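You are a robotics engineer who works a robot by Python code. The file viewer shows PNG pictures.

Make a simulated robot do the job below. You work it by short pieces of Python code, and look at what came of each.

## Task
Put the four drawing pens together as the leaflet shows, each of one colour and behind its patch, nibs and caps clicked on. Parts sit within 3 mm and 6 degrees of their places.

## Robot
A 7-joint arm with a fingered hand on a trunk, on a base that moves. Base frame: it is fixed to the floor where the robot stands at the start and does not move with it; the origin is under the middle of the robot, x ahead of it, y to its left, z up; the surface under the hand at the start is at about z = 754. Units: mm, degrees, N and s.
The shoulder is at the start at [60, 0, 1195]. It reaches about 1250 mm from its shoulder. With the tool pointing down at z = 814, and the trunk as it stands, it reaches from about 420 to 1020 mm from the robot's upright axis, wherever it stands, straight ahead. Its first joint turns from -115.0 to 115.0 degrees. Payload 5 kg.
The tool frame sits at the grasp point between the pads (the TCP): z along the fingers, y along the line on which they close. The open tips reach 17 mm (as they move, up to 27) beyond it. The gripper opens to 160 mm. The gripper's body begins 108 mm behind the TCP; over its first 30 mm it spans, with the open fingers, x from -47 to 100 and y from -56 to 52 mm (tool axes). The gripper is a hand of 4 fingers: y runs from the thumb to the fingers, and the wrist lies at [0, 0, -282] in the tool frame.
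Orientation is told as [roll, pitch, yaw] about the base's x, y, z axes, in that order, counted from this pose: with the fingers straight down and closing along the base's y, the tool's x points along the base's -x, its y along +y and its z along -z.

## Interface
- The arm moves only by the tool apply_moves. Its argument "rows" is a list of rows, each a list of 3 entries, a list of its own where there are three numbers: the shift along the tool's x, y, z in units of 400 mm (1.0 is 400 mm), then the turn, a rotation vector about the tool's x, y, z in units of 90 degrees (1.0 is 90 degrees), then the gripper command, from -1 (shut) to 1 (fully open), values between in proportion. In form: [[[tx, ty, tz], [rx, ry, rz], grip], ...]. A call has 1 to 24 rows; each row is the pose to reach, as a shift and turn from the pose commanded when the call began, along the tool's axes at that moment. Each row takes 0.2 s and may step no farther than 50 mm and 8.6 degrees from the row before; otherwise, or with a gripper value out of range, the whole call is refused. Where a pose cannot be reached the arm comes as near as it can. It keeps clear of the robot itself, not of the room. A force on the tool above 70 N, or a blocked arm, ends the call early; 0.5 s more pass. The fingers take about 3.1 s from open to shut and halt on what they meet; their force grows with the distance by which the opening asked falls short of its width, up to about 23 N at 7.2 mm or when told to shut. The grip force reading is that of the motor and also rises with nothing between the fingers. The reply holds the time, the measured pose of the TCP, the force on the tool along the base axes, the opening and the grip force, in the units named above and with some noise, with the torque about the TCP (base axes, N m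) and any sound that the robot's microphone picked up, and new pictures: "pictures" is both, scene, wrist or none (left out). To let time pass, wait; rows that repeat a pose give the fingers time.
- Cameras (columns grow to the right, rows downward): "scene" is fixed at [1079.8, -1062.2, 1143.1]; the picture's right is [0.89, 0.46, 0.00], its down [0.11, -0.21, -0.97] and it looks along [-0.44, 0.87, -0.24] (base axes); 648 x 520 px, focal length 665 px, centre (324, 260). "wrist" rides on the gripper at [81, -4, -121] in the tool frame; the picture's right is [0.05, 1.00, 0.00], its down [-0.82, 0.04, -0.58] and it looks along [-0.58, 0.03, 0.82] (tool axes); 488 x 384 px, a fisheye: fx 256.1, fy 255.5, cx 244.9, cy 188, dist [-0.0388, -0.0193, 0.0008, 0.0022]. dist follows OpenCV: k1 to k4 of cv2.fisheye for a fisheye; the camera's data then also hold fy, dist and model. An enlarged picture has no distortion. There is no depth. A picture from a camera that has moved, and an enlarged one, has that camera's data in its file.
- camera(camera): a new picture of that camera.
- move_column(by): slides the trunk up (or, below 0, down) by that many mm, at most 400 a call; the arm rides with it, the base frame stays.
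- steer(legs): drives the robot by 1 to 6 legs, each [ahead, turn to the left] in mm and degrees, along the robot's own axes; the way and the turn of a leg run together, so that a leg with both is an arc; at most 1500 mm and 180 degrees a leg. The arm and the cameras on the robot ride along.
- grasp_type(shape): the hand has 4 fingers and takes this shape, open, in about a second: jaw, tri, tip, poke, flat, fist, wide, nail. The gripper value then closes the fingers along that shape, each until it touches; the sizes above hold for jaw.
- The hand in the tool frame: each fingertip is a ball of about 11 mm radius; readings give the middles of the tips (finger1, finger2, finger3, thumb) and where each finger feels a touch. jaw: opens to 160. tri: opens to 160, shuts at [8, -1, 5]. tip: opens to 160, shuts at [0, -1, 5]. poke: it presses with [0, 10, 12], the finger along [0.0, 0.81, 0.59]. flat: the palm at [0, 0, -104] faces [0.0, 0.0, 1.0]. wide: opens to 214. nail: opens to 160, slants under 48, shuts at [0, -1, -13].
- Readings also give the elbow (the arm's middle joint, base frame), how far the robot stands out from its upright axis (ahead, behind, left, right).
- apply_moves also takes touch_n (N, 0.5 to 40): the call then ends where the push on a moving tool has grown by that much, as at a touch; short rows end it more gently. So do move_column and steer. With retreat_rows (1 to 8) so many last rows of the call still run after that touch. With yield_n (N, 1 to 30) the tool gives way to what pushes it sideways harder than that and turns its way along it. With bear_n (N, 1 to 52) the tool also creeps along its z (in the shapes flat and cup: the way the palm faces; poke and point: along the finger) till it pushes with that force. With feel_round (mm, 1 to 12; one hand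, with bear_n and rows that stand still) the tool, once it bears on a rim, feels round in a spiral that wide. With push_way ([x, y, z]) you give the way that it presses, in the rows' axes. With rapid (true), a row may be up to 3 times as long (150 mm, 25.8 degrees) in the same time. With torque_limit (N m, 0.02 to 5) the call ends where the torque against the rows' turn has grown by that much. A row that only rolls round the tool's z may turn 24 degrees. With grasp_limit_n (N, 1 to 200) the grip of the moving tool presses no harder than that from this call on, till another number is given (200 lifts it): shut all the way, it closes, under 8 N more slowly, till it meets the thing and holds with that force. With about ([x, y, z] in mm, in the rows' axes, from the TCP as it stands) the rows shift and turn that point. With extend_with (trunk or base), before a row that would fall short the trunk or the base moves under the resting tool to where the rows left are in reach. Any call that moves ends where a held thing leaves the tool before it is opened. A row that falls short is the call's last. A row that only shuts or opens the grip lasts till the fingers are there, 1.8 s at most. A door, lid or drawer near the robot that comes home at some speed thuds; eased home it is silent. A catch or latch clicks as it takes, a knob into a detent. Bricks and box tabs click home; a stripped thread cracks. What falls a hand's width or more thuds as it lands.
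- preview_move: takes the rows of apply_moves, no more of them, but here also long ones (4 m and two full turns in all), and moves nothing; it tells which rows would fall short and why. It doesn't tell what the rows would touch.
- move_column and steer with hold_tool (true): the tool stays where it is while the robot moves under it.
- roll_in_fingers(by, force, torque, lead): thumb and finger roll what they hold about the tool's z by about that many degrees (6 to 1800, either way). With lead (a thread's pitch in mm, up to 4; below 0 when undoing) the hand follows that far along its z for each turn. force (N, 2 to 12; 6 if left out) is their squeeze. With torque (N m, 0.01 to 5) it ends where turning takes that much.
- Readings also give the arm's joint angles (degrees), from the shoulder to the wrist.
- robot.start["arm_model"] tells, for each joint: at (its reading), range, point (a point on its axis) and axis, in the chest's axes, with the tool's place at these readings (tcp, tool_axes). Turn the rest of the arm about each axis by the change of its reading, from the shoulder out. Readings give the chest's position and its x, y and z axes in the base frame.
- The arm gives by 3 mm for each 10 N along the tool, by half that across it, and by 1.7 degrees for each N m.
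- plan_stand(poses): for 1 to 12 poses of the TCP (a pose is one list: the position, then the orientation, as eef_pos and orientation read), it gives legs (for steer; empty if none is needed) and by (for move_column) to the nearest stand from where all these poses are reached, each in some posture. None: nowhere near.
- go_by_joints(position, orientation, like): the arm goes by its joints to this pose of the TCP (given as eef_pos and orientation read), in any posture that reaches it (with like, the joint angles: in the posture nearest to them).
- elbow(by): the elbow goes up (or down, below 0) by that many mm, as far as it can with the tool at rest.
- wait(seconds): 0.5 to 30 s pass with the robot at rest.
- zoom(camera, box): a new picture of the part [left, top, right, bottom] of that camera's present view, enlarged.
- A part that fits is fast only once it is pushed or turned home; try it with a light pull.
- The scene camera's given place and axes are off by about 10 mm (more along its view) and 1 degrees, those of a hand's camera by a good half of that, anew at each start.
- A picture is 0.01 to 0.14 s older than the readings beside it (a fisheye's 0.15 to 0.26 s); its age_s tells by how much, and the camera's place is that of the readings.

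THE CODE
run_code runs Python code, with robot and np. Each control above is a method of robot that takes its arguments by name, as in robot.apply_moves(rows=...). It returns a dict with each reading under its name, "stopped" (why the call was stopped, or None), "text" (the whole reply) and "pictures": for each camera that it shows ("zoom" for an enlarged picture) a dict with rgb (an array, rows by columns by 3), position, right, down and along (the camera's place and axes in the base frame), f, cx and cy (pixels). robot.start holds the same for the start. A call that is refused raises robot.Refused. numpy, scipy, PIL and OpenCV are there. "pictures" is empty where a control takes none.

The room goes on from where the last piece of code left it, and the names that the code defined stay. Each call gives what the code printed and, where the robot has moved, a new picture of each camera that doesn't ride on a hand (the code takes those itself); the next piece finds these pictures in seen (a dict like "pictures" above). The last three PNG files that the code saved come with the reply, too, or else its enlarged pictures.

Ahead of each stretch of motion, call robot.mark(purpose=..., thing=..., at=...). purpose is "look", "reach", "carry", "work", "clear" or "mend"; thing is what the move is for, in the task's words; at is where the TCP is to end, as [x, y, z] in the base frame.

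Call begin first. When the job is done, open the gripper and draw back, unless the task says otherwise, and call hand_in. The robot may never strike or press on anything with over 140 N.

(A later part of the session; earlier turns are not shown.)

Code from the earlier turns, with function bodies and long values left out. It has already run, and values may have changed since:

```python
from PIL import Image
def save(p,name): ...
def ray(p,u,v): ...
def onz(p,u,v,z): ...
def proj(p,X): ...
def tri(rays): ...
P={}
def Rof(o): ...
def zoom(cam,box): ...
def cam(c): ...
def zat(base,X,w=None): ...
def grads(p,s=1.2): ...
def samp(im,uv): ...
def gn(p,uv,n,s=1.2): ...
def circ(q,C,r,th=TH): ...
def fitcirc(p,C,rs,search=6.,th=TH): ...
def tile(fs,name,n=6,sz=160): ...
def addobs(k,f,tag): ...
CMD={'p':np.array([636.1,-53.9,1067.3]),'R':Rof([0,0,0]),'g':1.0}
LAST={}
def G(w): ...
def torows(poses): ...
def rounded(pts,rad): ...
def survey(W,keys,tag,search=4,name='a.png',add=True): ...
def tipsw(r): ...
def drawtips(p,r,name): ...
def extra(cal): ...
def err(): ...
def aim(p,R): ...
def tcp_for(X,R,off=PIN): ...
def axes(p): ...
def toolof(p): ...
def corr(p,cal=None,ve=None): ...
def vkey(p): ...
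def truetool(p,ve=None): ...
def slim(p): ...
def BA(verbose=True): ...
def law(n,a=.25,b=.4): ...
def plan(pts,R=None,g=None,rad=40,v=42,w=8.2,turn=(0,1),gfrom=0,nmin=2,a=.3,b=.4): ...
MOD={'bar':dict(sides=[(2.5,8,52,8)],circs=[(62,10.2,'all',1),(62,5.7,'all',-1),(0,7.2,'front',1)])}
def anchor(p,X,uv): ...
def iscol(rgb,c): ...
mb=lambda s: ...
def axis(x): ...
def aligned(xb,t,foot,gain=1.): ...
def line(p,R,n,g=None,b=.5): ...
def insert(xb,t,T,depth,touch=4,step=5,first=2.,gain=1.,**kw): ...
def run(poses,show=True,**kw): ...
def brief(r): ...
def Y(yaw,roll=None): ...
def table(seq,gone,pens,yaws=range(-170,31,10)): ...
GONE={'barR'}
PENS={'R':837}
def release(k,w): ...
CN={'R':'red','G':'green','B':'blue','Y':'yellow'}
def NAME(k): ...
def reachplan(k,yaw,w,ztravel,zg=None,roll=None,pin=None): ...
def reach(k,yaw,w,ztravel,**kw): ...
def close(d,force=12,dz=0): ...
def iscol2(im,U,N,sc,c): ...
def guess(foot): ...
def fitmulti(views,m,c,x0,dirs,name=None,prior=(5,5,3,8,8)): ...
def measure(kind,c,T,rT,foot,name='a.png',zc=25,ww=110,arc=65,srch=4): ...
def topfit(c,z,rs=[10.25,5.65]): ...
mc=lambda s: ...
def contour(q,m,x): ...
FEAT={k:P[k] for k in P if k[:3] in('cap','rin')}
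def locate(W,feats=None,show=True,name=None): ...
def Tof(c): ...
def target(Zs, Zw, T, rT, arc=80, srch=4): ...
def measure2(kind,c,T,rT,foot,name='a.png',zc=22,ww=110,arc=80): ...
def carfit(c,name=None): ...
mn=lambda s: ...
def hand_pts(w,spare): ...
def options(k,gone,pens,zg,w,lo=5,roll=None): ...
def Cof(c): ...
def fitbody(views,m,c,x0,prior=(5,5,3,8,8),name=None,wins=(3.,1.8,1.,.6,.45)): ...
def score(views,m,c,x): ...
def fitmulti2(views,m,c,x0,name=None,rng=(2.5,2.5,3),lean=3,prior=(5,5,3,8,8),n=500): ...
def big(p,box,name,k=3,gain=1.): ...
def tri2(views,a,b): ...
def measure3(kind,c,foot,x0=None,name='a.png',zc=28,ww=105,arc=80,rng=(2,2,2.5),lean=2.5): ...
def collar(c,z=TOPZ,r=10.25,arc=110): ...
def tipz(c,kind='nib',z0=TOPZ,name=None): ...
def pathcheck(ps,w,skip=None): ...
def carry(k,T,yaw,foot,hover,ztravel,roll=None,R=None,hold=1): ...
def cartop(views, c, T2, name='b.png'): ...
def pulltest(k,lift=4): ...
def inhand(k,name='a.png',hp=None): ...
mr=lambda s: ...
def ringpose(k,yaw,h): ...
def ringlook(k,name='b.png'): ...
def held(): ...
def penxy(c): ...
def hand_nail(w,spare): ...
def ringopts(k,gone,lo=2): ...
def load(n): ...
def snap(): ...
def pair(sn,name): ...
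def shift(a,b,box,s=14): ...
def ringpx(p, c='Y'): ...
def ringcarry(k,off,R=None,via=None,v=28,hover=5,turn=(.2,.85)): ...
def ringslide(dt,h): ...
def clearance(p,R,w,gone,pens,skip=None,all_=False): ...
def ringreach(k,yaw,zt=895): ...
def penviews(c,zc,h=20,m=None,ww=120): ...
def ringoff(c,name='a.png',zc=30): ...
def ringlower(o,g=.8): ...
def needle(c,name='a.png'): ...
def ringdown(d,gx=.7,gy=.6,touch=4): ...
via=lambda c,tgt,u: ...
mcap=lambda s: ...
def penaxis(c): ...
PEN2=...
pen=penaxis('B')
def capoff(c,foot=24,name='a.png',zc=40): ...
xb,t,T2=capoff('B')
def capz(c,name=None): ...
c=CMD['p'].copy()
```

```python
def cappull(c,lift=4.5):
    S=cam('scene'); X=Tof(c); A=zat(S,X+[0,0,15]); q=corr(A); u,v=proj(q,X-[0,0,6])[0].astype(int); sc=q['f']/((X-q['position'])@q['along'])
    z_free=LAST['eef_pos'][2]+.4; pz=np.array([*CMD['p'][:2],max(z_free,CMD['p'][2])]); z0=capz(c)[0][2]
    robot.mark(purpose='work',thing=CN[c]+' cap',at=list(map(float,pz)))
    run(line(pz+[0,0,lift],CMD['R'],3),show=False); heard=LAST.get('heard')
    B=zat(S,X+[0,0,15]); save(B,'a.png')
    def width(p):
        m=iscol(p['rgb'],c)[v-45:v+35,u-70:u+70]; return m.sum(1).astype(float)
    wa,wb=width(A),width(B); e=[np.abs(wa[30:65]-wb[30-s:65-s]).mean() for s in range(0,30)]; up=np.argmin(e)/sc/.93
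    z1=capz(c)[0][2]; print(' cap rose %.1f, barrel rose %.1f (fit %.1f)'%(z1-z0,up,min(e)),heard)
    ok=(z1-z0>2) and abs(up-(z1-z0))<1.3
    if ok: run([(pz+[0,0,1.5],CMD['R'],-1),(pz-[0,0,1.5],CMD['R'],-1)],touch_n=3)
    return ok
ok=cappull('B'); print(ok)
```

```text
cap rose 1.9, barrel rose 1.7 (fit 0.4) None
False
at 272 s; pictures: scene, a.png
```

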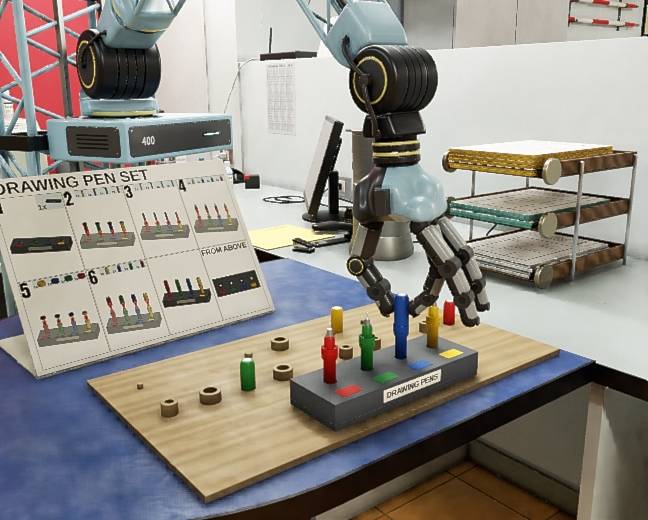

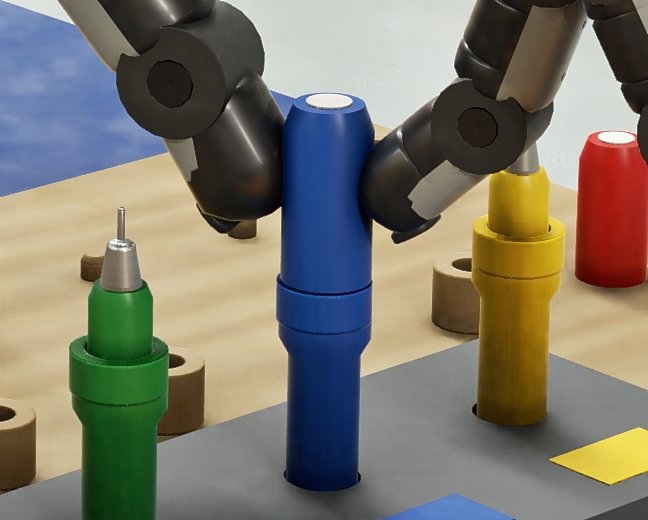

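```python
c=CMD['p'].copy()
run([(c-[0,0,1.8],CMD['R'],-1),(c-[0,0,3.6],CMD['R'],-1)],touch_n=3)
release('capB',35); GONE.add('capB'); PENS['B']=887
print(capz('B'))
def capreach(k,yaw,zt=918):
    ps,tgt=reachplan(k,yaw,35,zt,zg=790.5); m=pathcheck(ps,36,k); print(len(ps),m); assert m[0]>8
    reach(k,yaw,35,zt,zg=790.5)
    W=cam('wrist'); return inhand(k,'b.png')
d=capreach('capG',-142); print(d)
```

```text
{'t': 273.3, 'p': [789.9, -287.9, 873.1], 'o': [4.1, -0.6, -87.8], 'F': [0.1, 0.0, 3.4], 'open': 14.9, 'ff': 11.9, 'tips': [[-0.4, 14.7, 6.0], [0.6, -20.8, 4.0]], 'stop': None, 'touch': [None, [-0.5, 8.3, 5.3], None, [1.5, -10.9, 3.9]]} cmd [ 791.4 -286.8  872.8]
{'t': 274.9, 'p': [789.0, -285.9, 871.6], 'o': [4.1, -0.6, -87.8], 'F': [-0.1, -0.5, 0.3], 'open': 34.9, 'ff': 0.0, 'tips': [[0.4, 28.2, 6.2], [-0.6, -29.6, 3.9]], 'stop': None, 'mean force': [0.05, 0.14, 1.25]} cmd [ 791.4 -286.8  872.8]
(array([  0.03,   0.01, 886.67]), array([5.01]), np.float64(1.0))
16 (np.float64(12.68966368104751), 'penB', 2)
{'t': 278.4, 'p': [615.4, -393.6, 792.6], 'o': [3.9, 0.1, -141.6], 'F': [-0.5, 1.0, 0.1], 'open': 35.3, 'ff': 0.1, 'tips': [[0.4, 28.2, 6.2], [-0.6, -29.6, 3.9]], 'stop': None} cmd [ 616.1 -393.7  795.3]
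 located by ['capG'] err [ 0.    0.   -0.    0.58 -2.13  0.33] sd [0.65 0.68 1.21] worst 0.03
 top seen [-0.01  0.07  0.  ] {'med': 0.067, 'n': [96]} | axis at pinch, tool frame [ 1.71 -1.05  4.8 ] gap centre -0.1 pinch over foot 24.3 tool-cmd [-0.5 -2.1 -1.7]
[ 1.70720522 -0.94753366 24.26413019]
at 278 s; pictures: scene, b.png
```

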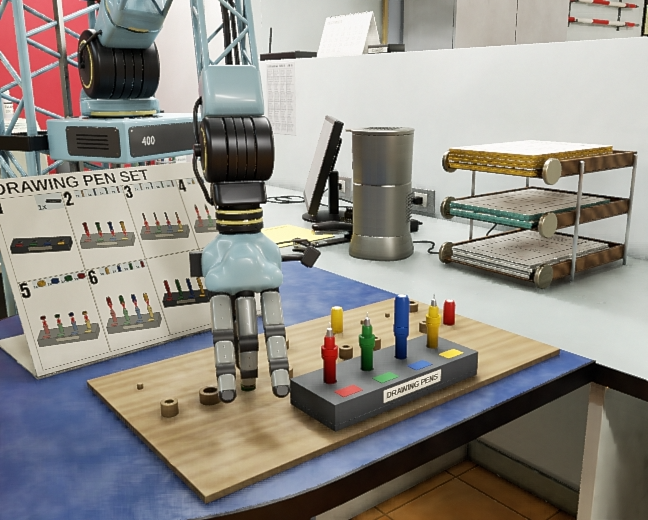

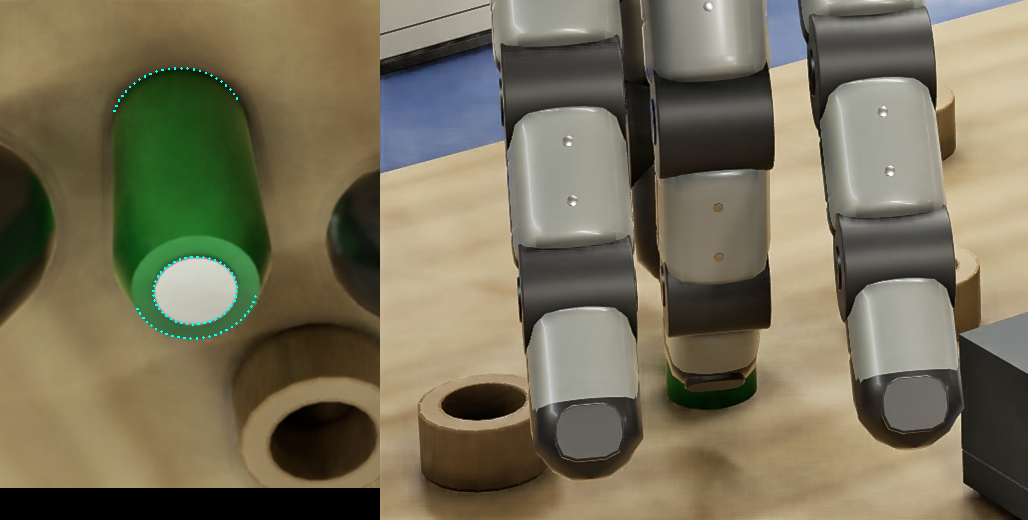

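```python
pen=penaxis('G'); print(pen-Tof('G'))
close([.9,-.3,0],12,dz=0)
carry('capG',pen+[0,0,40],-95,23.5,5,932)
xb,t,T2=capoff('G',23)
```

```text
[-0.26867131 -0.11659857  0.        ]
{'t': 280.4, 'p': [615.5, -392.9, 792.6], 'o': [3.9, 0.1, -141.6], 'F': [-0.4, 0.9, -0.2], 'open': 15.9, 'ff': 12.1, 'tips': [[-0.2, 16.9, 5.8], [0.3, -20.0, 4.0]], 'stop': None, 'mean force': [0.1, 0.13, 0.04], 'touch': [None, [0.8, 9.4, 5.3], None, [-0.7, -9.4, 4.0]]} cmd [ 616.6 -392.9  795.2]
{'t': 283.7, 'p': [763.3, -340.8, 907.0], 'o': [3.9, -0.3, -95.1], 'F': [-0.2, -0.4, -0.7], 'open': 15.7, 'ff': 11.9, 'tips': [[-0.2, 16.9, 5.8], [0.3, -20.0, 4.0]], 'stop': None, 'touch': [None, [1.6, 9.1, 4.8], None, [-1.3, -9.5, 4.1]]} cmd [ 765.  -341.7  910.4]
 located by [] err [0. 0. 0. 0. 0. 0.] sd [1.3 1.3 1.3] worst None
 pen: scene [ 0.  -0.8  2.4] [ 3.8 -8.9] [164] wrist [-0.7  1.1 -0.2] [ 0.1 -2.3] [152]
 cap foot-collar [-0.6  -0.37 43.21] lean [ 0.3 -0.2] len 40.9 gaps 0.45 0.49 [103] [134] in tool [-1.   -2.25 29.86] tool-cmd [-1.1  0.9 -0.5]
at 284 s; pictures: scene, w.png, a.png, c.png
```

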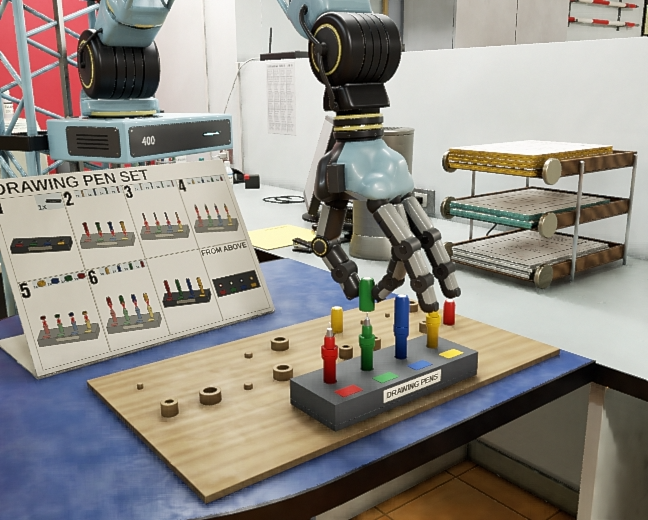

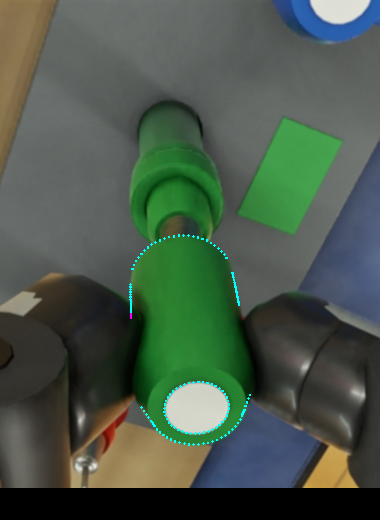

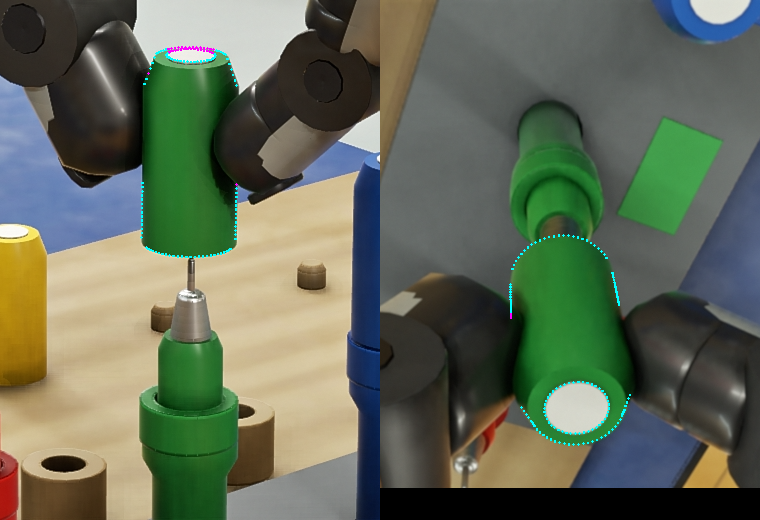

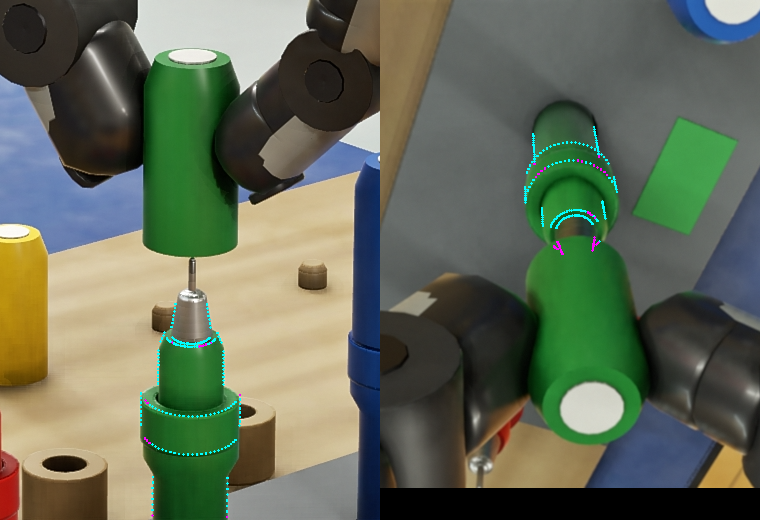

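```python
def capon(c,xb,t,T2):
    robot.mark(purpose='work',thing=CN[c]+' cap',at=list(map(float,CMD['p']-[0,0,xb[2]-T2[2]-9.4])))
    r=insert(xb,t,T2+[0,0,36],30.5,touch=6,first=4,gain=.6,step=4.5); z=capz(c,'a.png'); print(z)
    assert z[0][2]<889.5
    if 'snap' not in str(r.get('heard')):
        p=CMD['p'].copy(); r=run([(p-[0,0,a],CMD['R'],-1) for a in(1.4,2.8,4.2,5.6)],touch_n=12); print(capz(c,'a.png'))
    return 'snap' in str(r.get('heard'))
def cappull(c,lift=5.5):
    S=cam('scene'); X=Tof(c); A=zat(S,X+[0,0,15]); q=corr(A); u,v=proj(q,X-[0,0,6])[0].astype(int); sc=q['f']/((X-q['position'])@q['along'])
    pz=np.array([*CMD['p'][:2],max(LAST['eef_pos'][2]+.4,CMD['p'][2])]); z0=capz(c)[0][2]
    run(line(pz+[0,0,lift],CMD['R'],3),show=False); heard=LAST.get('heard')
    B=zat(S,X+[0,0,15]); save(B,'a.png')
    width=lambda p: iscol(p['rgb'],c)[v-45:v+35,u-62:u+62].sum(1).astype(float)
    wa,wb=width(A),width(B); e=[np.abs(wa[30:65]-wb[30-s:65-s]).mean() for s in range(0,30)]; up=np.argmin(e)/sc/.93
    z1=capz(c)[0][2]; print(' cap rose %.1f, barrel rose %.1f (fit %.1f)'%(z1-z0,up,min(e)),heard)
    ok=(z1-z0>1.5) and abs(up-(z1-z0))<1.
    if ok:
        p=CMD['p'].copy(); h=z1-z0; run([(p-[0,0,h*.6],CMD['R'],-1),(p-[0,0,h+1.5],CMD['R'],-1)],touch_n=3)
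    return ok
xb[1]+=.5; xb[2]+=.8
ok=capon('G',xb,t,T2); print(ok)
if ok: print(cappull('G'))
```

```text
{'t': 286.3, 'p': [765.1, -341.1, 874.2], 'o': [4.0, -0.3, -95.1], 'F': [-0.7, -0.3, 2.5], 'open': 15.7, 'ff': 11.7, 'tips': [[-0.2, 16.9, 5.8], [-0.4, -19.9, 2.9]], 'stop': "stopped in row 9: the force on the tool changed by as much as was asked; the commanded pose now lies on the row's line, as far along as the tool got", 'touch': [None, [0.2, 10.5, 4.9], None, [-1.3, -11.0, 4.0]]} cmd [ 765.5 -341.8  874.2]
 foot depth about 24.8
(array([  0.08,   0.03, 888.07]), array([5.03]), np.float64(1.0))
{'t': 287.4, 'p': [764.8, -340.1, 873.1], 'o': [4.2, -0.3, -95.1], 'F': [0.0, -0.4, 9.5], 'open': 15.8, 'ff': 12.2, 'tips': [[-0.2, 16.9, 5.8], [-0.4, -19.9, 2.9]], 'stop': None, 'touch': [None, [0.7, 9.2, 4.5], None, [-1.7, -10.3, 4.1]]} cmd [ 765.5 -341.8  868.6]
(array([  0.44,   0.19, 887.79]), array([5.02]), np.float64(1.0))
False
at 287 s; pictures: scene, a.png
```

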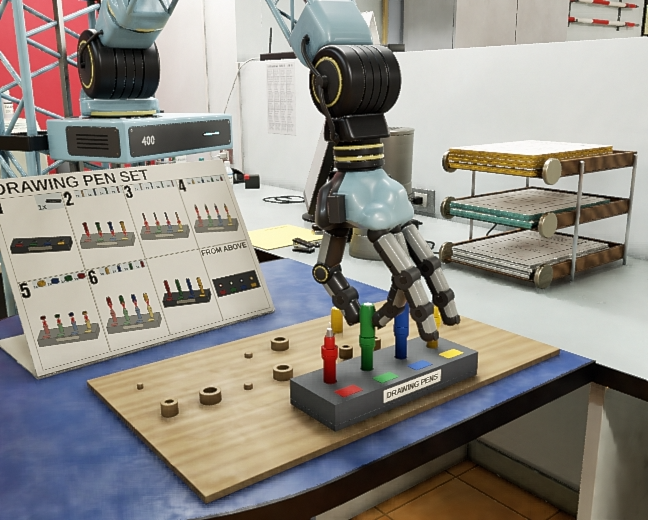

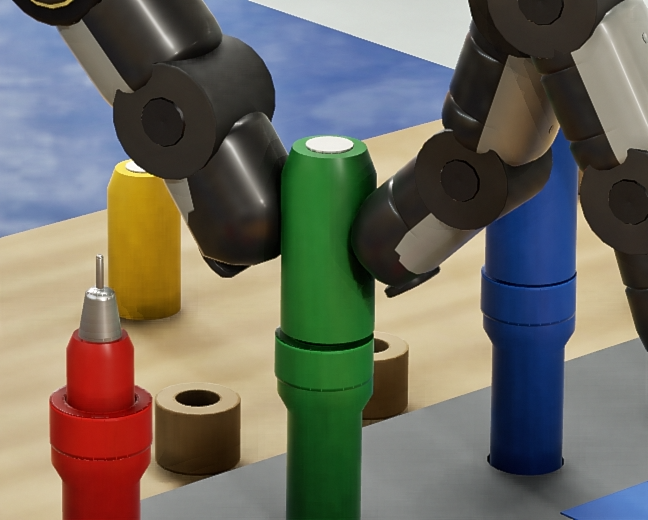

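```python
p=CMD['p'].copy(); r=run([(p-[0,0,a],CMD['R'],-1) for a in(1.2,2.4,3.4)],touch_n=9); print(capz('G','a.png'))
if 'snap' in str(r.get('heard')): print(cappull('G'))
```

```text
{'t': 288.3, 'p': [763.9, -342.1, 871.6], 'o': [4.4, -0.4, -95.1], 'F': [-0.7, 0.2, 14.2], 'open': 15.9, 'ff': 11.6, 'tips': [[-0.2, 16.9, 5.8], [-0.4, -19.5, 4.2]], 'stop': None, 'touch': [None, [0.9, 10.5, 5.8], None, [-0.7, -9.0, 4.3]], 'heard': 'snap'} cmd [ 765.5 -341.8  865.2]
(array([  0.1 ,   0.04, 886.23]), array([5.03]), np.float64(1.0))
 cap rose 2.4, barrel rose 2.0 (fit 0.3) None
{'t': 289.9, 'p': [764.6, -340.7, 872.9], 'o': [4.1, -0.3, -95.2], 'F': [-1.0, 0.2, 1.7], 'open': 15.7, 'ff': 12.4, 'tips': [[-0.2, 16.9, 5.8], [0.2, -20.4, 3.2]], 'stop': None, 'touch': [None, [1.2, 9.2, 5.0], None, [-1.0, -9.9, 4.7]]} cmd [ 765.5 -341.8  873.6]
True
at 290 s; pictures: scene, a.png
```

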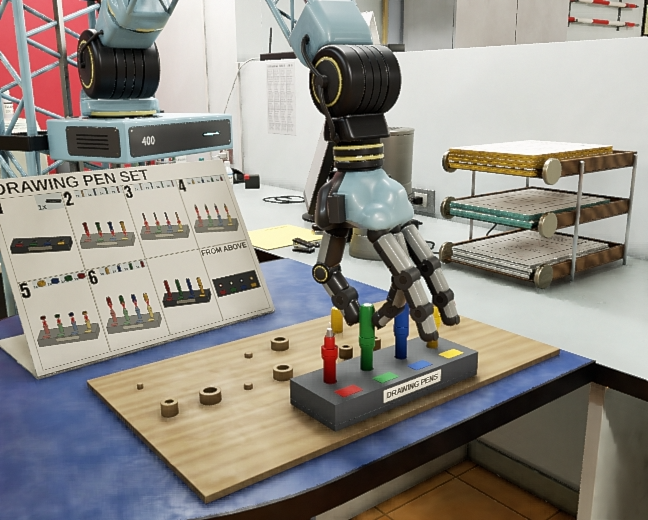

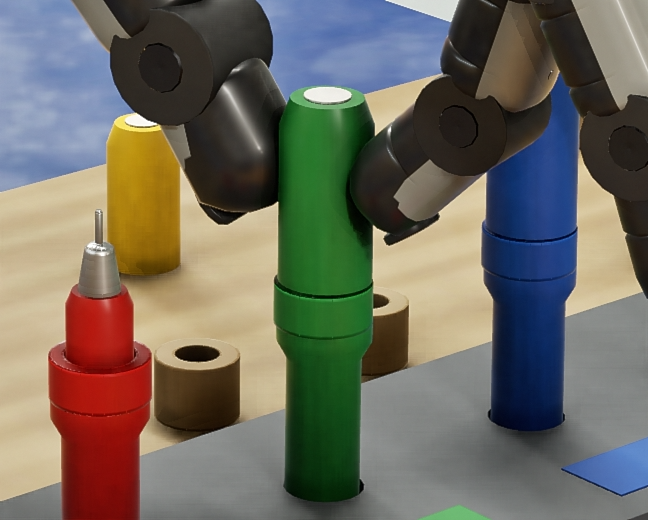

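```python
release('capG',35); GONE.add('capG'); PENS['G']=887
print(capz('G'))
for c in 'BG': FEAT['cap_'+c]=np.array([*P['hole'+c][:2],886.7])
d=capreach('capY',-86,922); print(d)
```

```text
{'t': 291.6, 'p': [764.5, -340.7, 872.5], 'o': [4.2, -0.3, -95.2], 'F': [-0.5, 0.2, -0.3], 'open': 35.3, 'ff': 0.0, 'tips': [[0.5, 28.4, 5.4], [-0.3, -31.8, 3.4]], 'stop': None, 'mean force': [-0.06, -0.07, 0.7]} cmd [ 765.5 -341.8  873.6]
(array([ -0.78,  -0.34, 887.  ]), array([5.03]), np.float64(1.0))
18 (np.float64(20.420297036223037), 'carB socket', 17)
{'t': 295.5, 'p': [627.4, -153.4, 794.9], 'o': [3.8, -0.4, -86.0], 'F': [0.9, -0.1, 0.2], 'open': 35.3, 'ff': 0.1, 'tips': [[0.5, 28.4, 5.4], [-0.3, -31.8, 3.4]], 'stop': None} cmd [ 628.3 -153.   795.3]
 located by ['capY'] err [ 0.    0.   -0.    2.06 -0.76  0.76] sd [0.29 0.98 1.31] worst 0.03
 top seen [ 0.03 -0.03  0.  ] {'med': 0.065, 'n': [96]} | axis at pinch, tool frame [ 0.65 -0.12  4.8 ] gap centre -1.1 pinch over foot 24.9 tool-cmd [ 0.6 -0.6 -1.1]
[ 0.64638627  0.97695412 24.85360155]
at 296 s; pictures: scene, b.png
```

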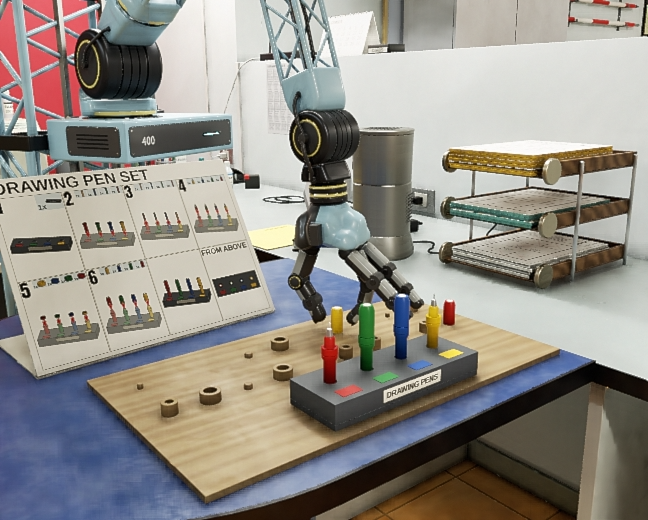

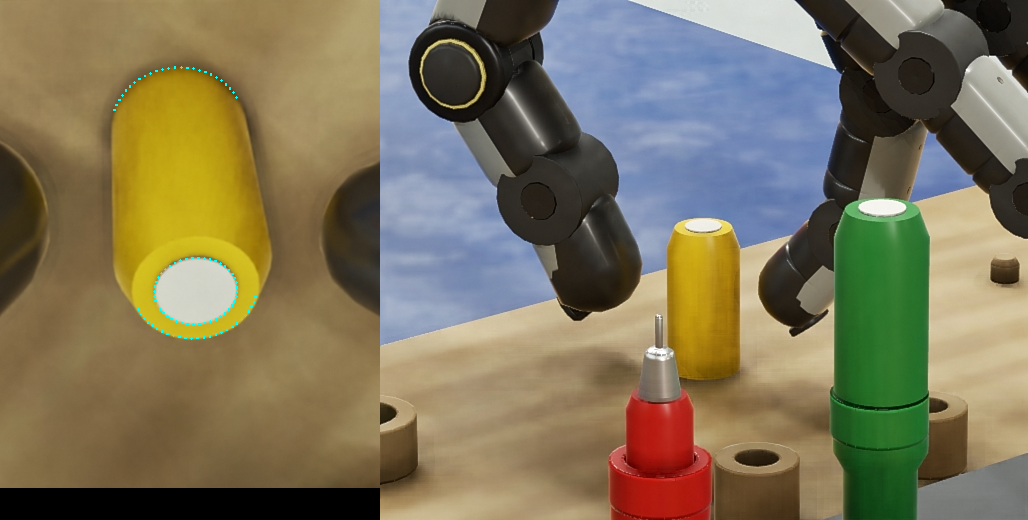

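```python
pen=penaxis('Y'); print(pen)
r=close([.4,.4,0],12)
print(r['opening'] if 'opening' in r else r['text'][:600])
print(inhand('capY','b.png'))
```

```text
[ 815.56662441 -232.31768372  836.7       ]
{'t': 297.6, 'p': [628.0, -151.6, 795.4], 'o': [3.8, -0.4, -86.0], 'F': [-0.1, 0.0, 0.0], 'open': 16.0, 'ff': 11.8, 'tips': [[-0.2, 16.6, 6.6], [0.1, -20.8, 4.0]], 'stop': None, 'mean force': [-0.1, 0.05, -0.02], 'touch': [None, [-1.2, 9.1, 5.2], None, [1.6, -10.5, 3.4]]} cmd [ 628.6 -152.6  795.3]
16.0
 located by ['capY'] err [-0.    0.    0.    2.28  0.27 -0.03] sd [0.26 0.81 1.05] worst 0.03
 top seen [0.02 0.14 0.  ] {'med': 0.081, 'n': [96]} | axis at pinch, tool frame [-1.68 -1.02  4.8 ] gap centre -1.5 pinch over foot 24.6 tool-cmd [ 0.9  1.5 -1.4]
[-1.67713828  0.4760084  24.60453202]
at 298 s; pictures: scene, b.png
```

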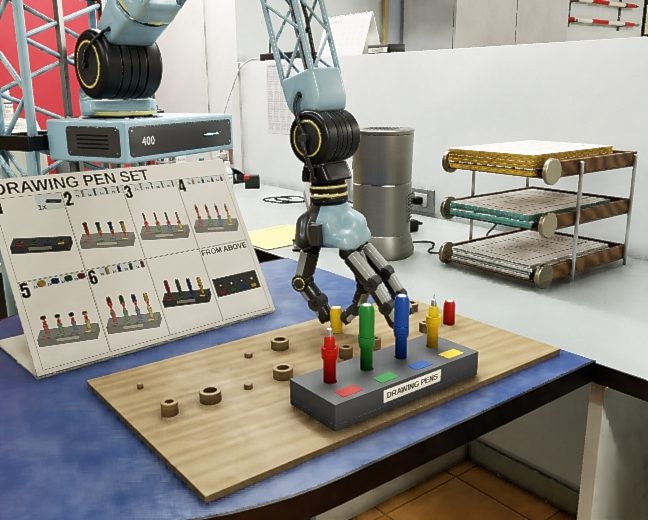

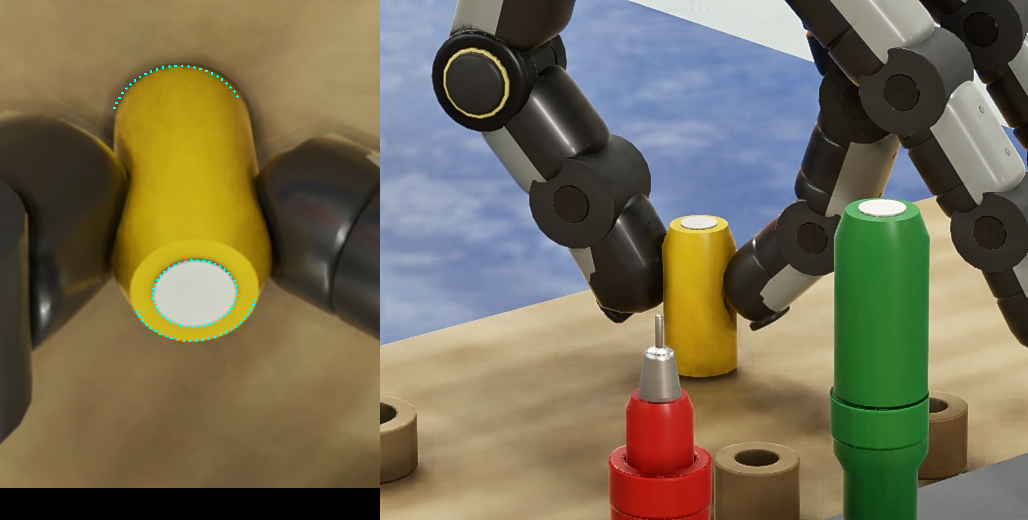

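```python
r=carry('capY',pen+[0,0,40],-90,24,5,932)
xb,t,T2=capoff('Y',24)
```

```text
{'t': 300.8, 'p': [815.9, -231.6, 908.6], 'o': [3.8, -0.2, -90.0], 'F': [-0.1, 0.2, 0.1], 'open': 16.0, 'ff': 12.7, 'tips': [[-0.2, 16.6, 6.6], [0.1, -20.8, 4.0]], 'stop': None, 'touch': [None, [1.2, 9.0, 5.0], None, [1.5, -10.6, 4.1]]} cmd [ 816.8 -232.3  911.3]
 located by ['cap_G'] err [-0.01  0.    0.01  0.57 -0.63  0.69] sd [0.39 1.22 0.95] worst 0.02
 pen: scene [ 0.1  1.4 -0.3] [ 0.3 -0.1] [146] wrist [ 1.2  1.4 -0.2] [ 0.  -2.7] [140]
 cap foot-collar [-0.43 -0.82 43.69] lean [-0.7 -0.5] len 40.8 gaps 0.05 0.03 [99] [134] in tool [-0.33 -2.27 27.71] tool-cmd [-1.3 -0.5 -3.1]
at 301 s; pictures: scene, w.png, a.png, c.png
```

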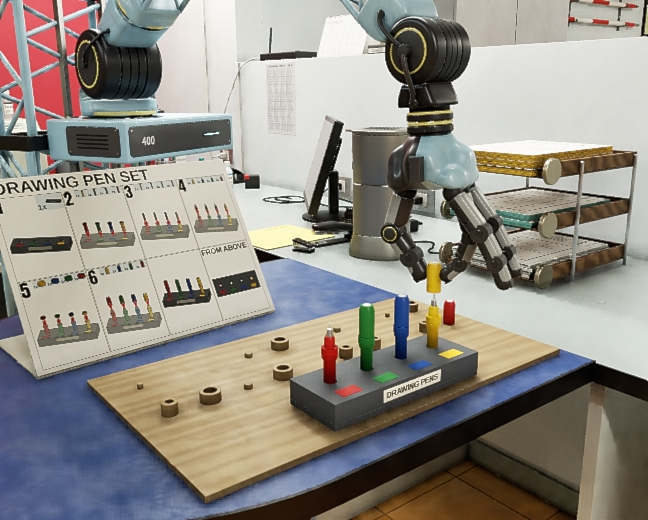

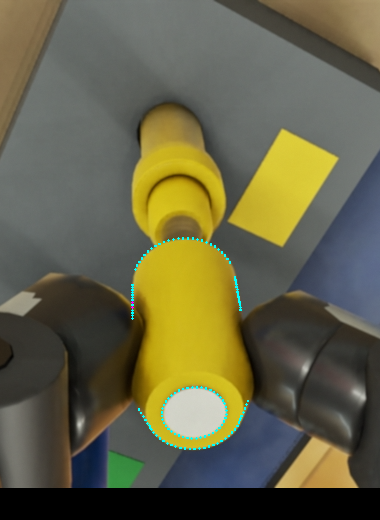

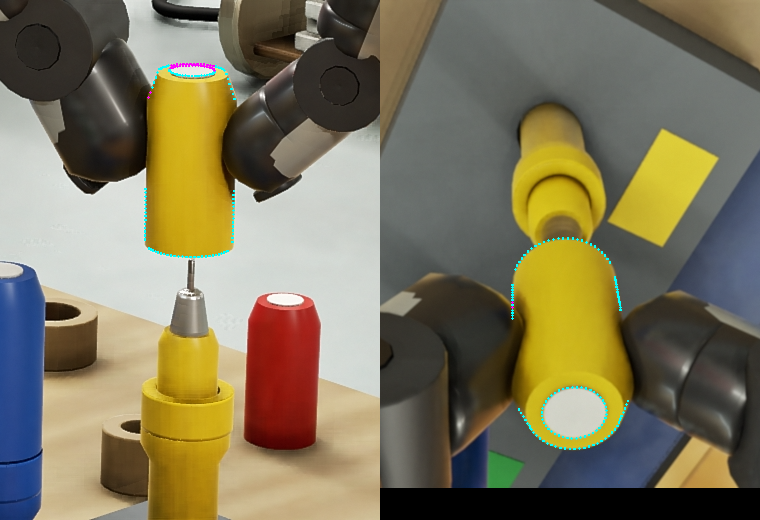

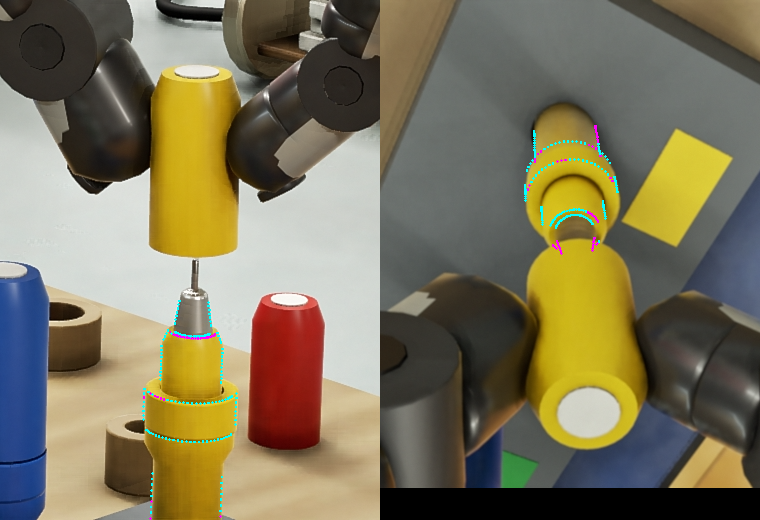

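```python
ok=capon('Y',xb,t,T2); print(ok)
```

```text
{'t': 303.1, 'p': [818.8, -230.2, 874.5], 'o': [3.5, -0.4, -90.0], 'F': [-0.4, 0.7, 4.8], 'open': 16.0, 'ff': 11.9, 'tips': [[-0.2, 16.6, 6.6], [-0.2, -20.4, 3.3]], 'stop': None, 'touch': [None, [0.0, 8.9, 4.9], None, [0.9, -9.7, 4.4]]} cmd [ 817.5 -231.3  873.1]
 foot depth about 26.4
(array([  2.71,   0.85, 887.74]), array([4.96]), np.float64(1.0))
{'t': 304.2, 'p': [817.1, -232.2, 872.9], 'o': [3.7, -0.5, -90.0], 'F': [-0.1, 0.8, 9.9], 'open': 16.3, 'ff': 11.8, 'tips': [[-0.2, 16.6, 6.6], [-0.3, -19.2, 3.3]], 'stop': None, 'touch': [None, [-0.1, 8.6, 5.6], None, [0.8, -10.2, 3.6]], 'heard': 'snap'} cmd [ 817.5 -231.3  867.5]
(array([  2.8 ,   0.87, 886.51]), array([4.92]), np.float64(1.0))
True
at 304 s; pictures: scene, a.png
```

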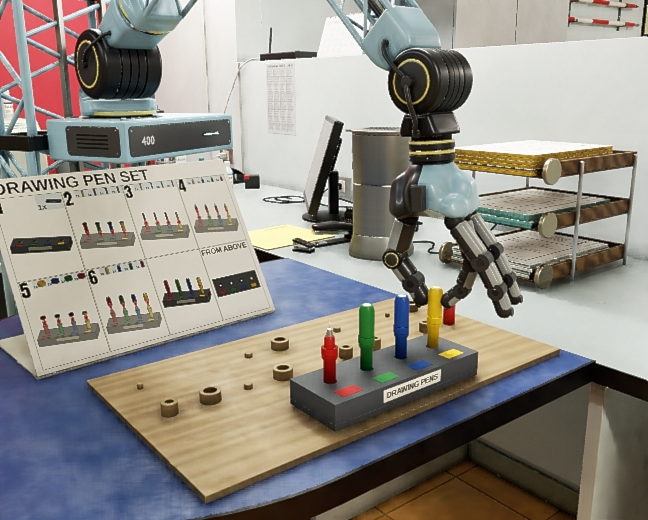

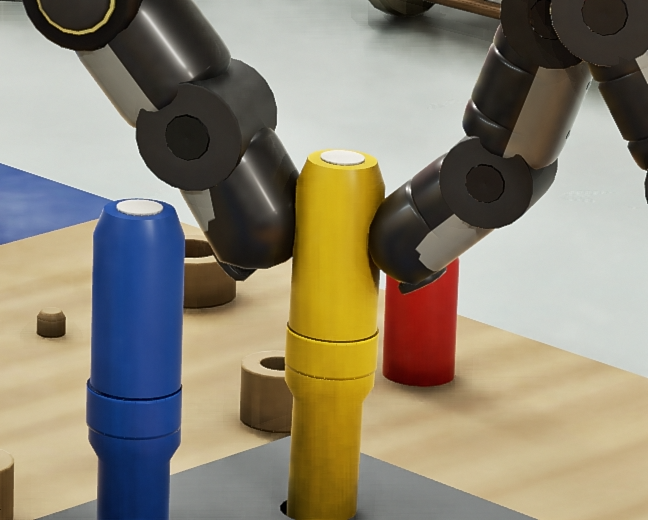

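```python
robot.mark(purpose='work',thing='yellow cap',at=list(map(float,LAST['eef_pos'])))
ok=cappull('Y'); print(ok); print(capz('Y','b.png'))
```

```text
cap rose 4.3, barrel rose 0.0 (fit 6.0) None
False
(array([  2.89,   0.9 , 890.84]), array([4.98]), np.float64(1.0))
at 305 s; pictures: scene, a.png, b.png
```

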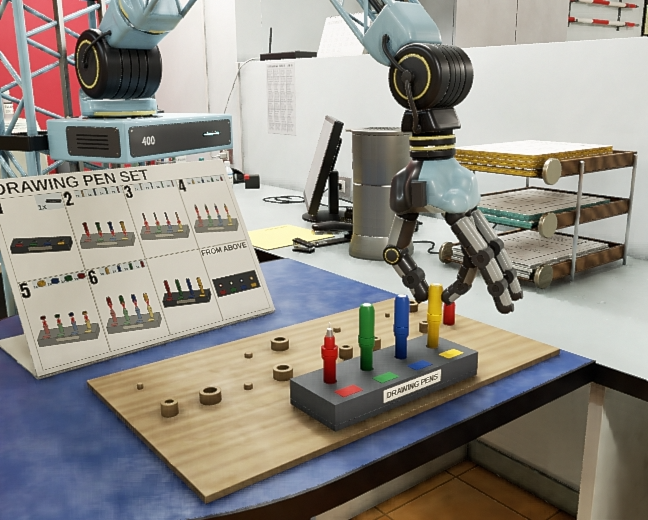

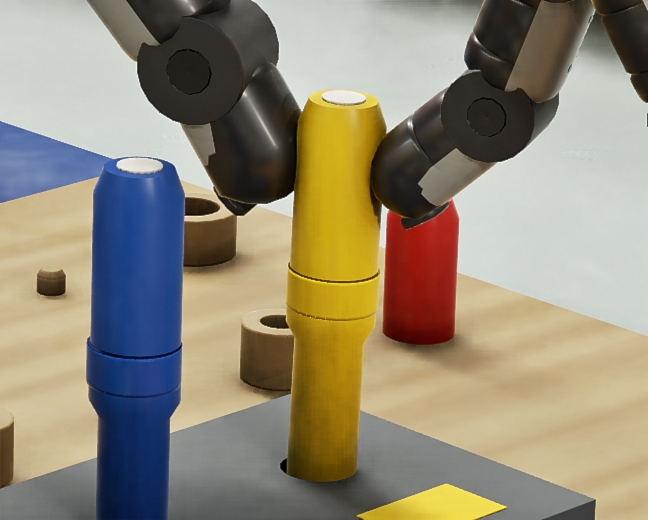

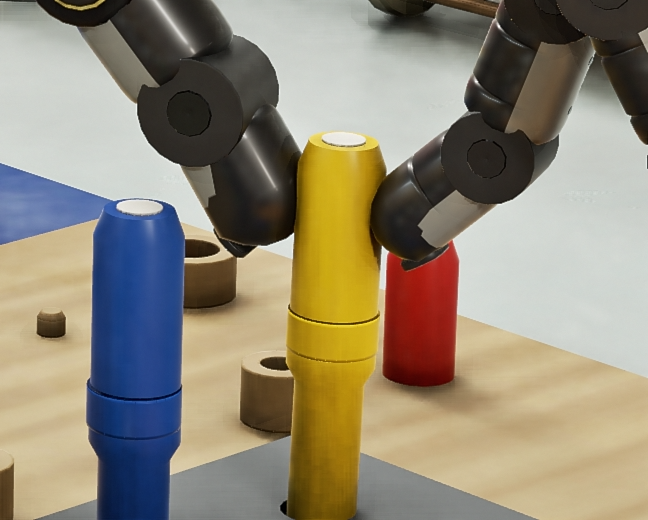

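```python
p=CMD['p'].copy(); h=4.3
r=run([(p-[1.0,.3,h*.6],CMD['R'],-1),(p-[1.7,.5,h+1.5],CMD['R'],-1)],touch_n=3)
z=capz('Y','a.png'); print(z); assert z[0][2]<887.6
release('capY',35); GONE.add('capY'); PENS['Y']=887
print(capz('Y'))
ps,tgt=reachplan('capR',-100,35,922,zg=790.5); print(len(ps),tgt,pathcheck(ps,36,'capR'))
```

```text
{'t': 306.5, 'p': [816.4, -231.6, 875.2], 'o': [3.5, -0.4, -90.1], 'F': [-0.6, 0.6, 0.8], 'open': 16.0, 'ff': 12.1, 'tips': [[-0.2, 16.6, 6.6], [-0.3, -20.0, 2.7]], 'stop': "stopped in row 2: the force on the tool changed by as much as was asked; the commanded pose now lies on the row's line, as far along as the tool got", 'touch': [None, [0.2, 9.0, 5.0], None, [1.8, -10.0, 3.8]]} cmd [ 816.2 -231.7  875.2]
(array([  0.83,   0.26, 886.73]), array([4.95]), np.float64(1.0))
{'t': 308.0, 'p': [816.5, -231.6, 874.7], 'o': [3.5, -0.4, -90.1], 'F': [0.5, 0.7, -0.2], 'open': 35.9, 'ff': 0.0, 'tips': [[-0.6, 28.3, 6.7], [0.3, -30.0, 4.1]], 'stop': None, 'mean force': [-0.03, -0.09, 1.08]} cmd [ 816.2 -231.7  875.2]
(array([ -0.68,  -0.22, 887.02]), array([4.93]), np.float64(1.0))
16 [780.73201854 -38.04028666 795.26541209] (np.float64(16.40938406887042), 'penY', 2)
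at 308 s; pictures: scene, a.png
```

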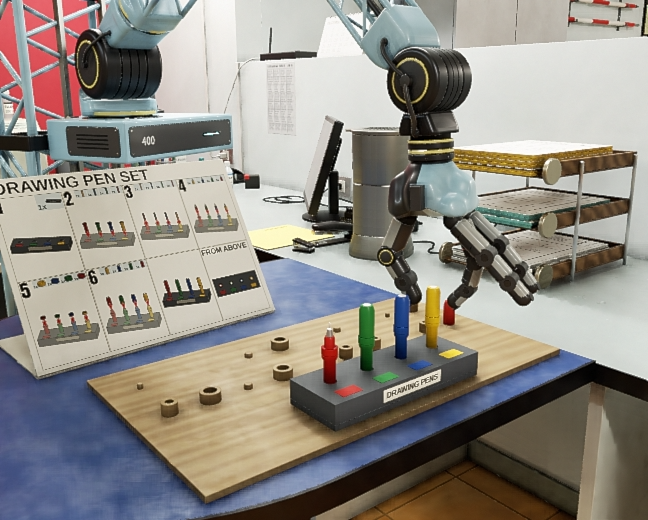

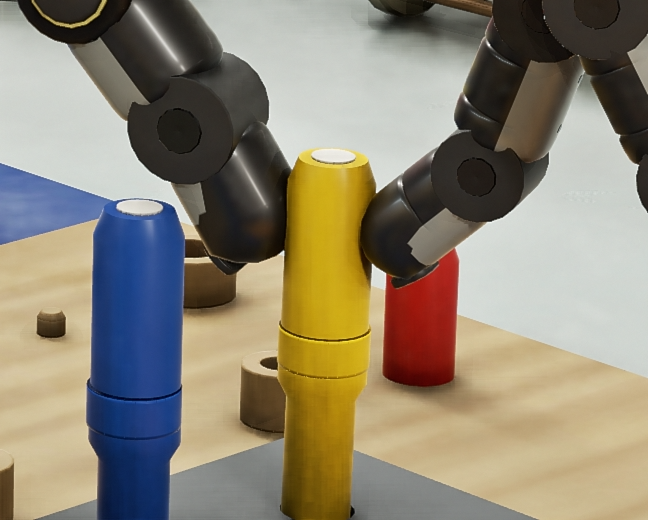

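```python
d=capreach('capR',-100,922); print(d)
```

```text
16 (np.float64(16.40938406887042), 'penY', 2)
{'t': 311.5, 'p': [780.2, -36.8, 793.7], 'o': [3.7, -0.2, -99.8], 'F': [0.2, 0.4, 0.3], 'open': 36.1, 'ff': 0.1, 'tips': [[-0.6, 28.3, 6.7], [0.3, -30.0, 4.1]], 'stop': None} cmd [780.7 -38.  795.3]
 located by ['capR'] err [ 0.   -0.   -0.   -0.06 -0.42  0.31] sd [0.2  0.85 1.1 ] worst 0.01
 top seen [ 0.02 -0.05  0.  ] {'med': 0.068, 'n': [96]} | axis at pinch, tool frame [0.45 1.81 4.8 ] gap centre -0.2 pinch over foot 24.5 tool-cmd [-1.5 -0.2 -1.6]
[ 0.44855573  2.06234588 24.52382542]
at 311 s; pictures: scene, b.png
```

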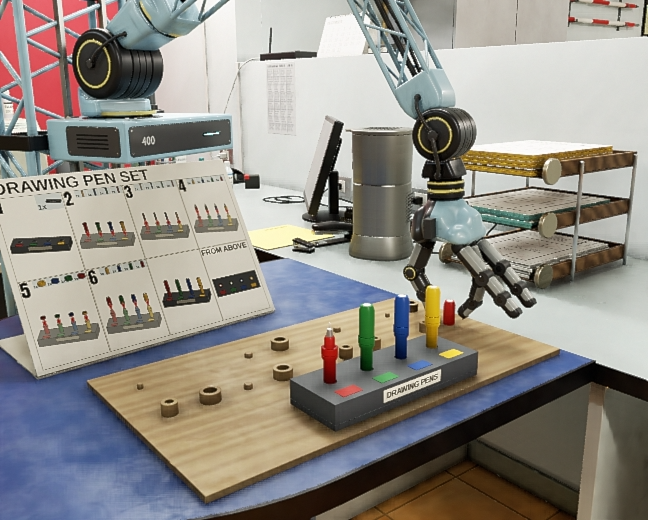

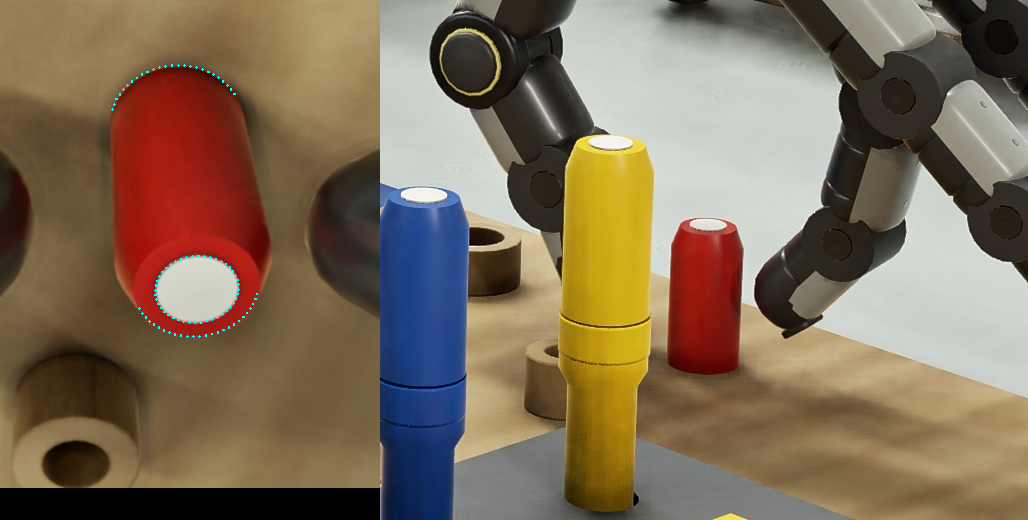

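```python
pen=penaxis('R'); print(pen)
r=close([.3,1.2,0],12)
print(inhand('capR','b.png'))
R=Y(-90); tgt=pen+[0,0,40]+[0,0,29]-R@held(); c=CMD['p']; zt=935
L1=zt-c[2]; L2=np.linalg.norm((tgt-c)[:2]); L3=zt-tgt[2]; L=L1+L2+L3
ps=plan([[c[0],c[1],zt],[tgt[0],tgt[1],zt],tgt],R,rad=35,v=40,turn=(.7*L1/L,1-.5*L3/L),a=.35,b=.55)
print(len(ps),pathcheck(ps,17,'capR'))
for q in ps: print(np.round(q[0],1))
```

```text
[ 738.86467989 -396.24426155  836.7       ]
{'t': 313.5, 'p': [780.8, -36.6, 793.4], 'o': [3.8, -0.2, -99.8], 'F': [0.0, 0.4, 0.7], 'open': 17.2, 'ff': 12.1, 'tips': [[-0.6, 15.8, 5.9], [0.3, -20.2, 3.2]], 'stop': None, 'mean force': [0.68, -0.27, 0.04], 'touch': [None, [-0.5, 8.1, 6.2], None, [-1.3, -12.4, 3.0]]} cmd [782.  -38.  795.3]
 located by [] err [0. 0. 0. 0. 0. 0.] sd [1.3 1.3 1.3] worst None
 top seen [-1.84  0.56  0.  ] {'med': 0.069, 'n': [35]} | axis at pinch, tool frame [-1.08 -0.62  4.8 ] gap centre -1.6 pinch over foot 23.5 tool-cmd [-1.9  1.4 -2.6]
[-1.07984372  0.97961957 23.46103432]
22 (np.float64(32.282242697634864), 'penG', 14)
[782.  -38.  799.3]
[782.  -38.  810.9]
[782.  -38.  829.6]
[782.  -38.  854.7]
[782.  -38.  885.1]
[781.5 -41.7 919.1]
[777.9 -72.7 935. ]
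[ 773.5 -110.7  935. ]
[ 769.1 -148.8  935. ]
[ 764.6 -186.9  935. ]
[ 760.2 -224.7  935. ]
[ 756.  -261.1  935. ]
[ 752. -295.  935.]
[ 748.5 -325.3  935. ]
[ 745.5 -351.3  935. ]
[ 743.  -372.5  934.6]
[ 741.2 -388.4  931.5]
[ 740.3 -396.   923.6]
[ 740.3 -396.1  916.2]
[ 740.3 -396.1  912.2]
[ 740.3 -396.1  910.8]
[ 740.3 -396.1  910.5]
at 313 s; pictures: scene, b.png
```

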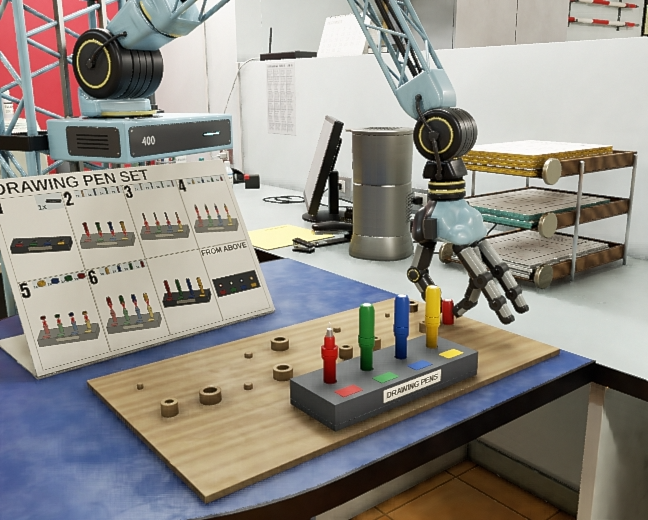

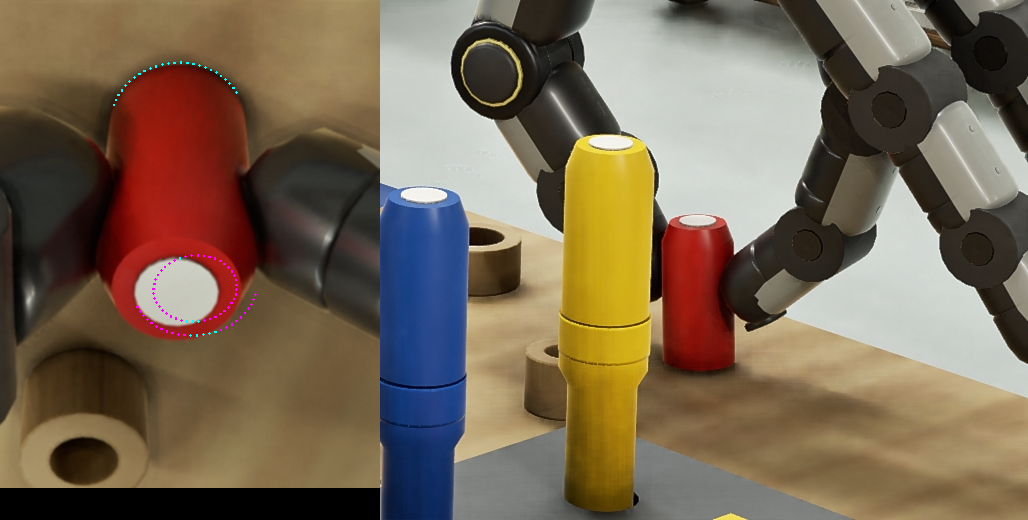

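```python
r=carry('capR',pen+[0,0,40],-90,24,5.5,935)
xb,t,T2=capoff('R',24)
```

```text
{'t': 318.2, 'p': [738.7, -395.3, 909.0], 'o': [3.7, -0.3, -90.2], 'F': [0.0, -0.4, 0.7], 'open': 16.6, 'ff': 11.8, 'tips': [[-0.6, 15.8, 5.9], [0.3, -20.2, 3.2]], 'stop': None, 'touch': [None, [0.7, 8.3, 5.9], None, [-1.9, -12.1, 4.1]]} cmd [ 740.3 -396.1  911. ]
 located by ['cap_G'] err [ 0.   -0.   -0.01  3.06  0.89  0.11] sd [0.39 0.35 1.29] worst 0.03
 pen: scene [-1.1  1.2  0.2] [ 1.2 -2.6] [150] wrist [0.3 0.4 0.2] [-0.1  0.4] [132]
 cap foot-collar [ 0.63 -1.   44.89] lean [-1.5  0.1] len 40.7 gaps 0.35 0.27 [102] [134] in tool [-1.42 -3.01 27.63] tool-cmd [ 0.4  0.4 -1.7]
at 318 s; pictures: scene, w.png, a.png, c.png
```

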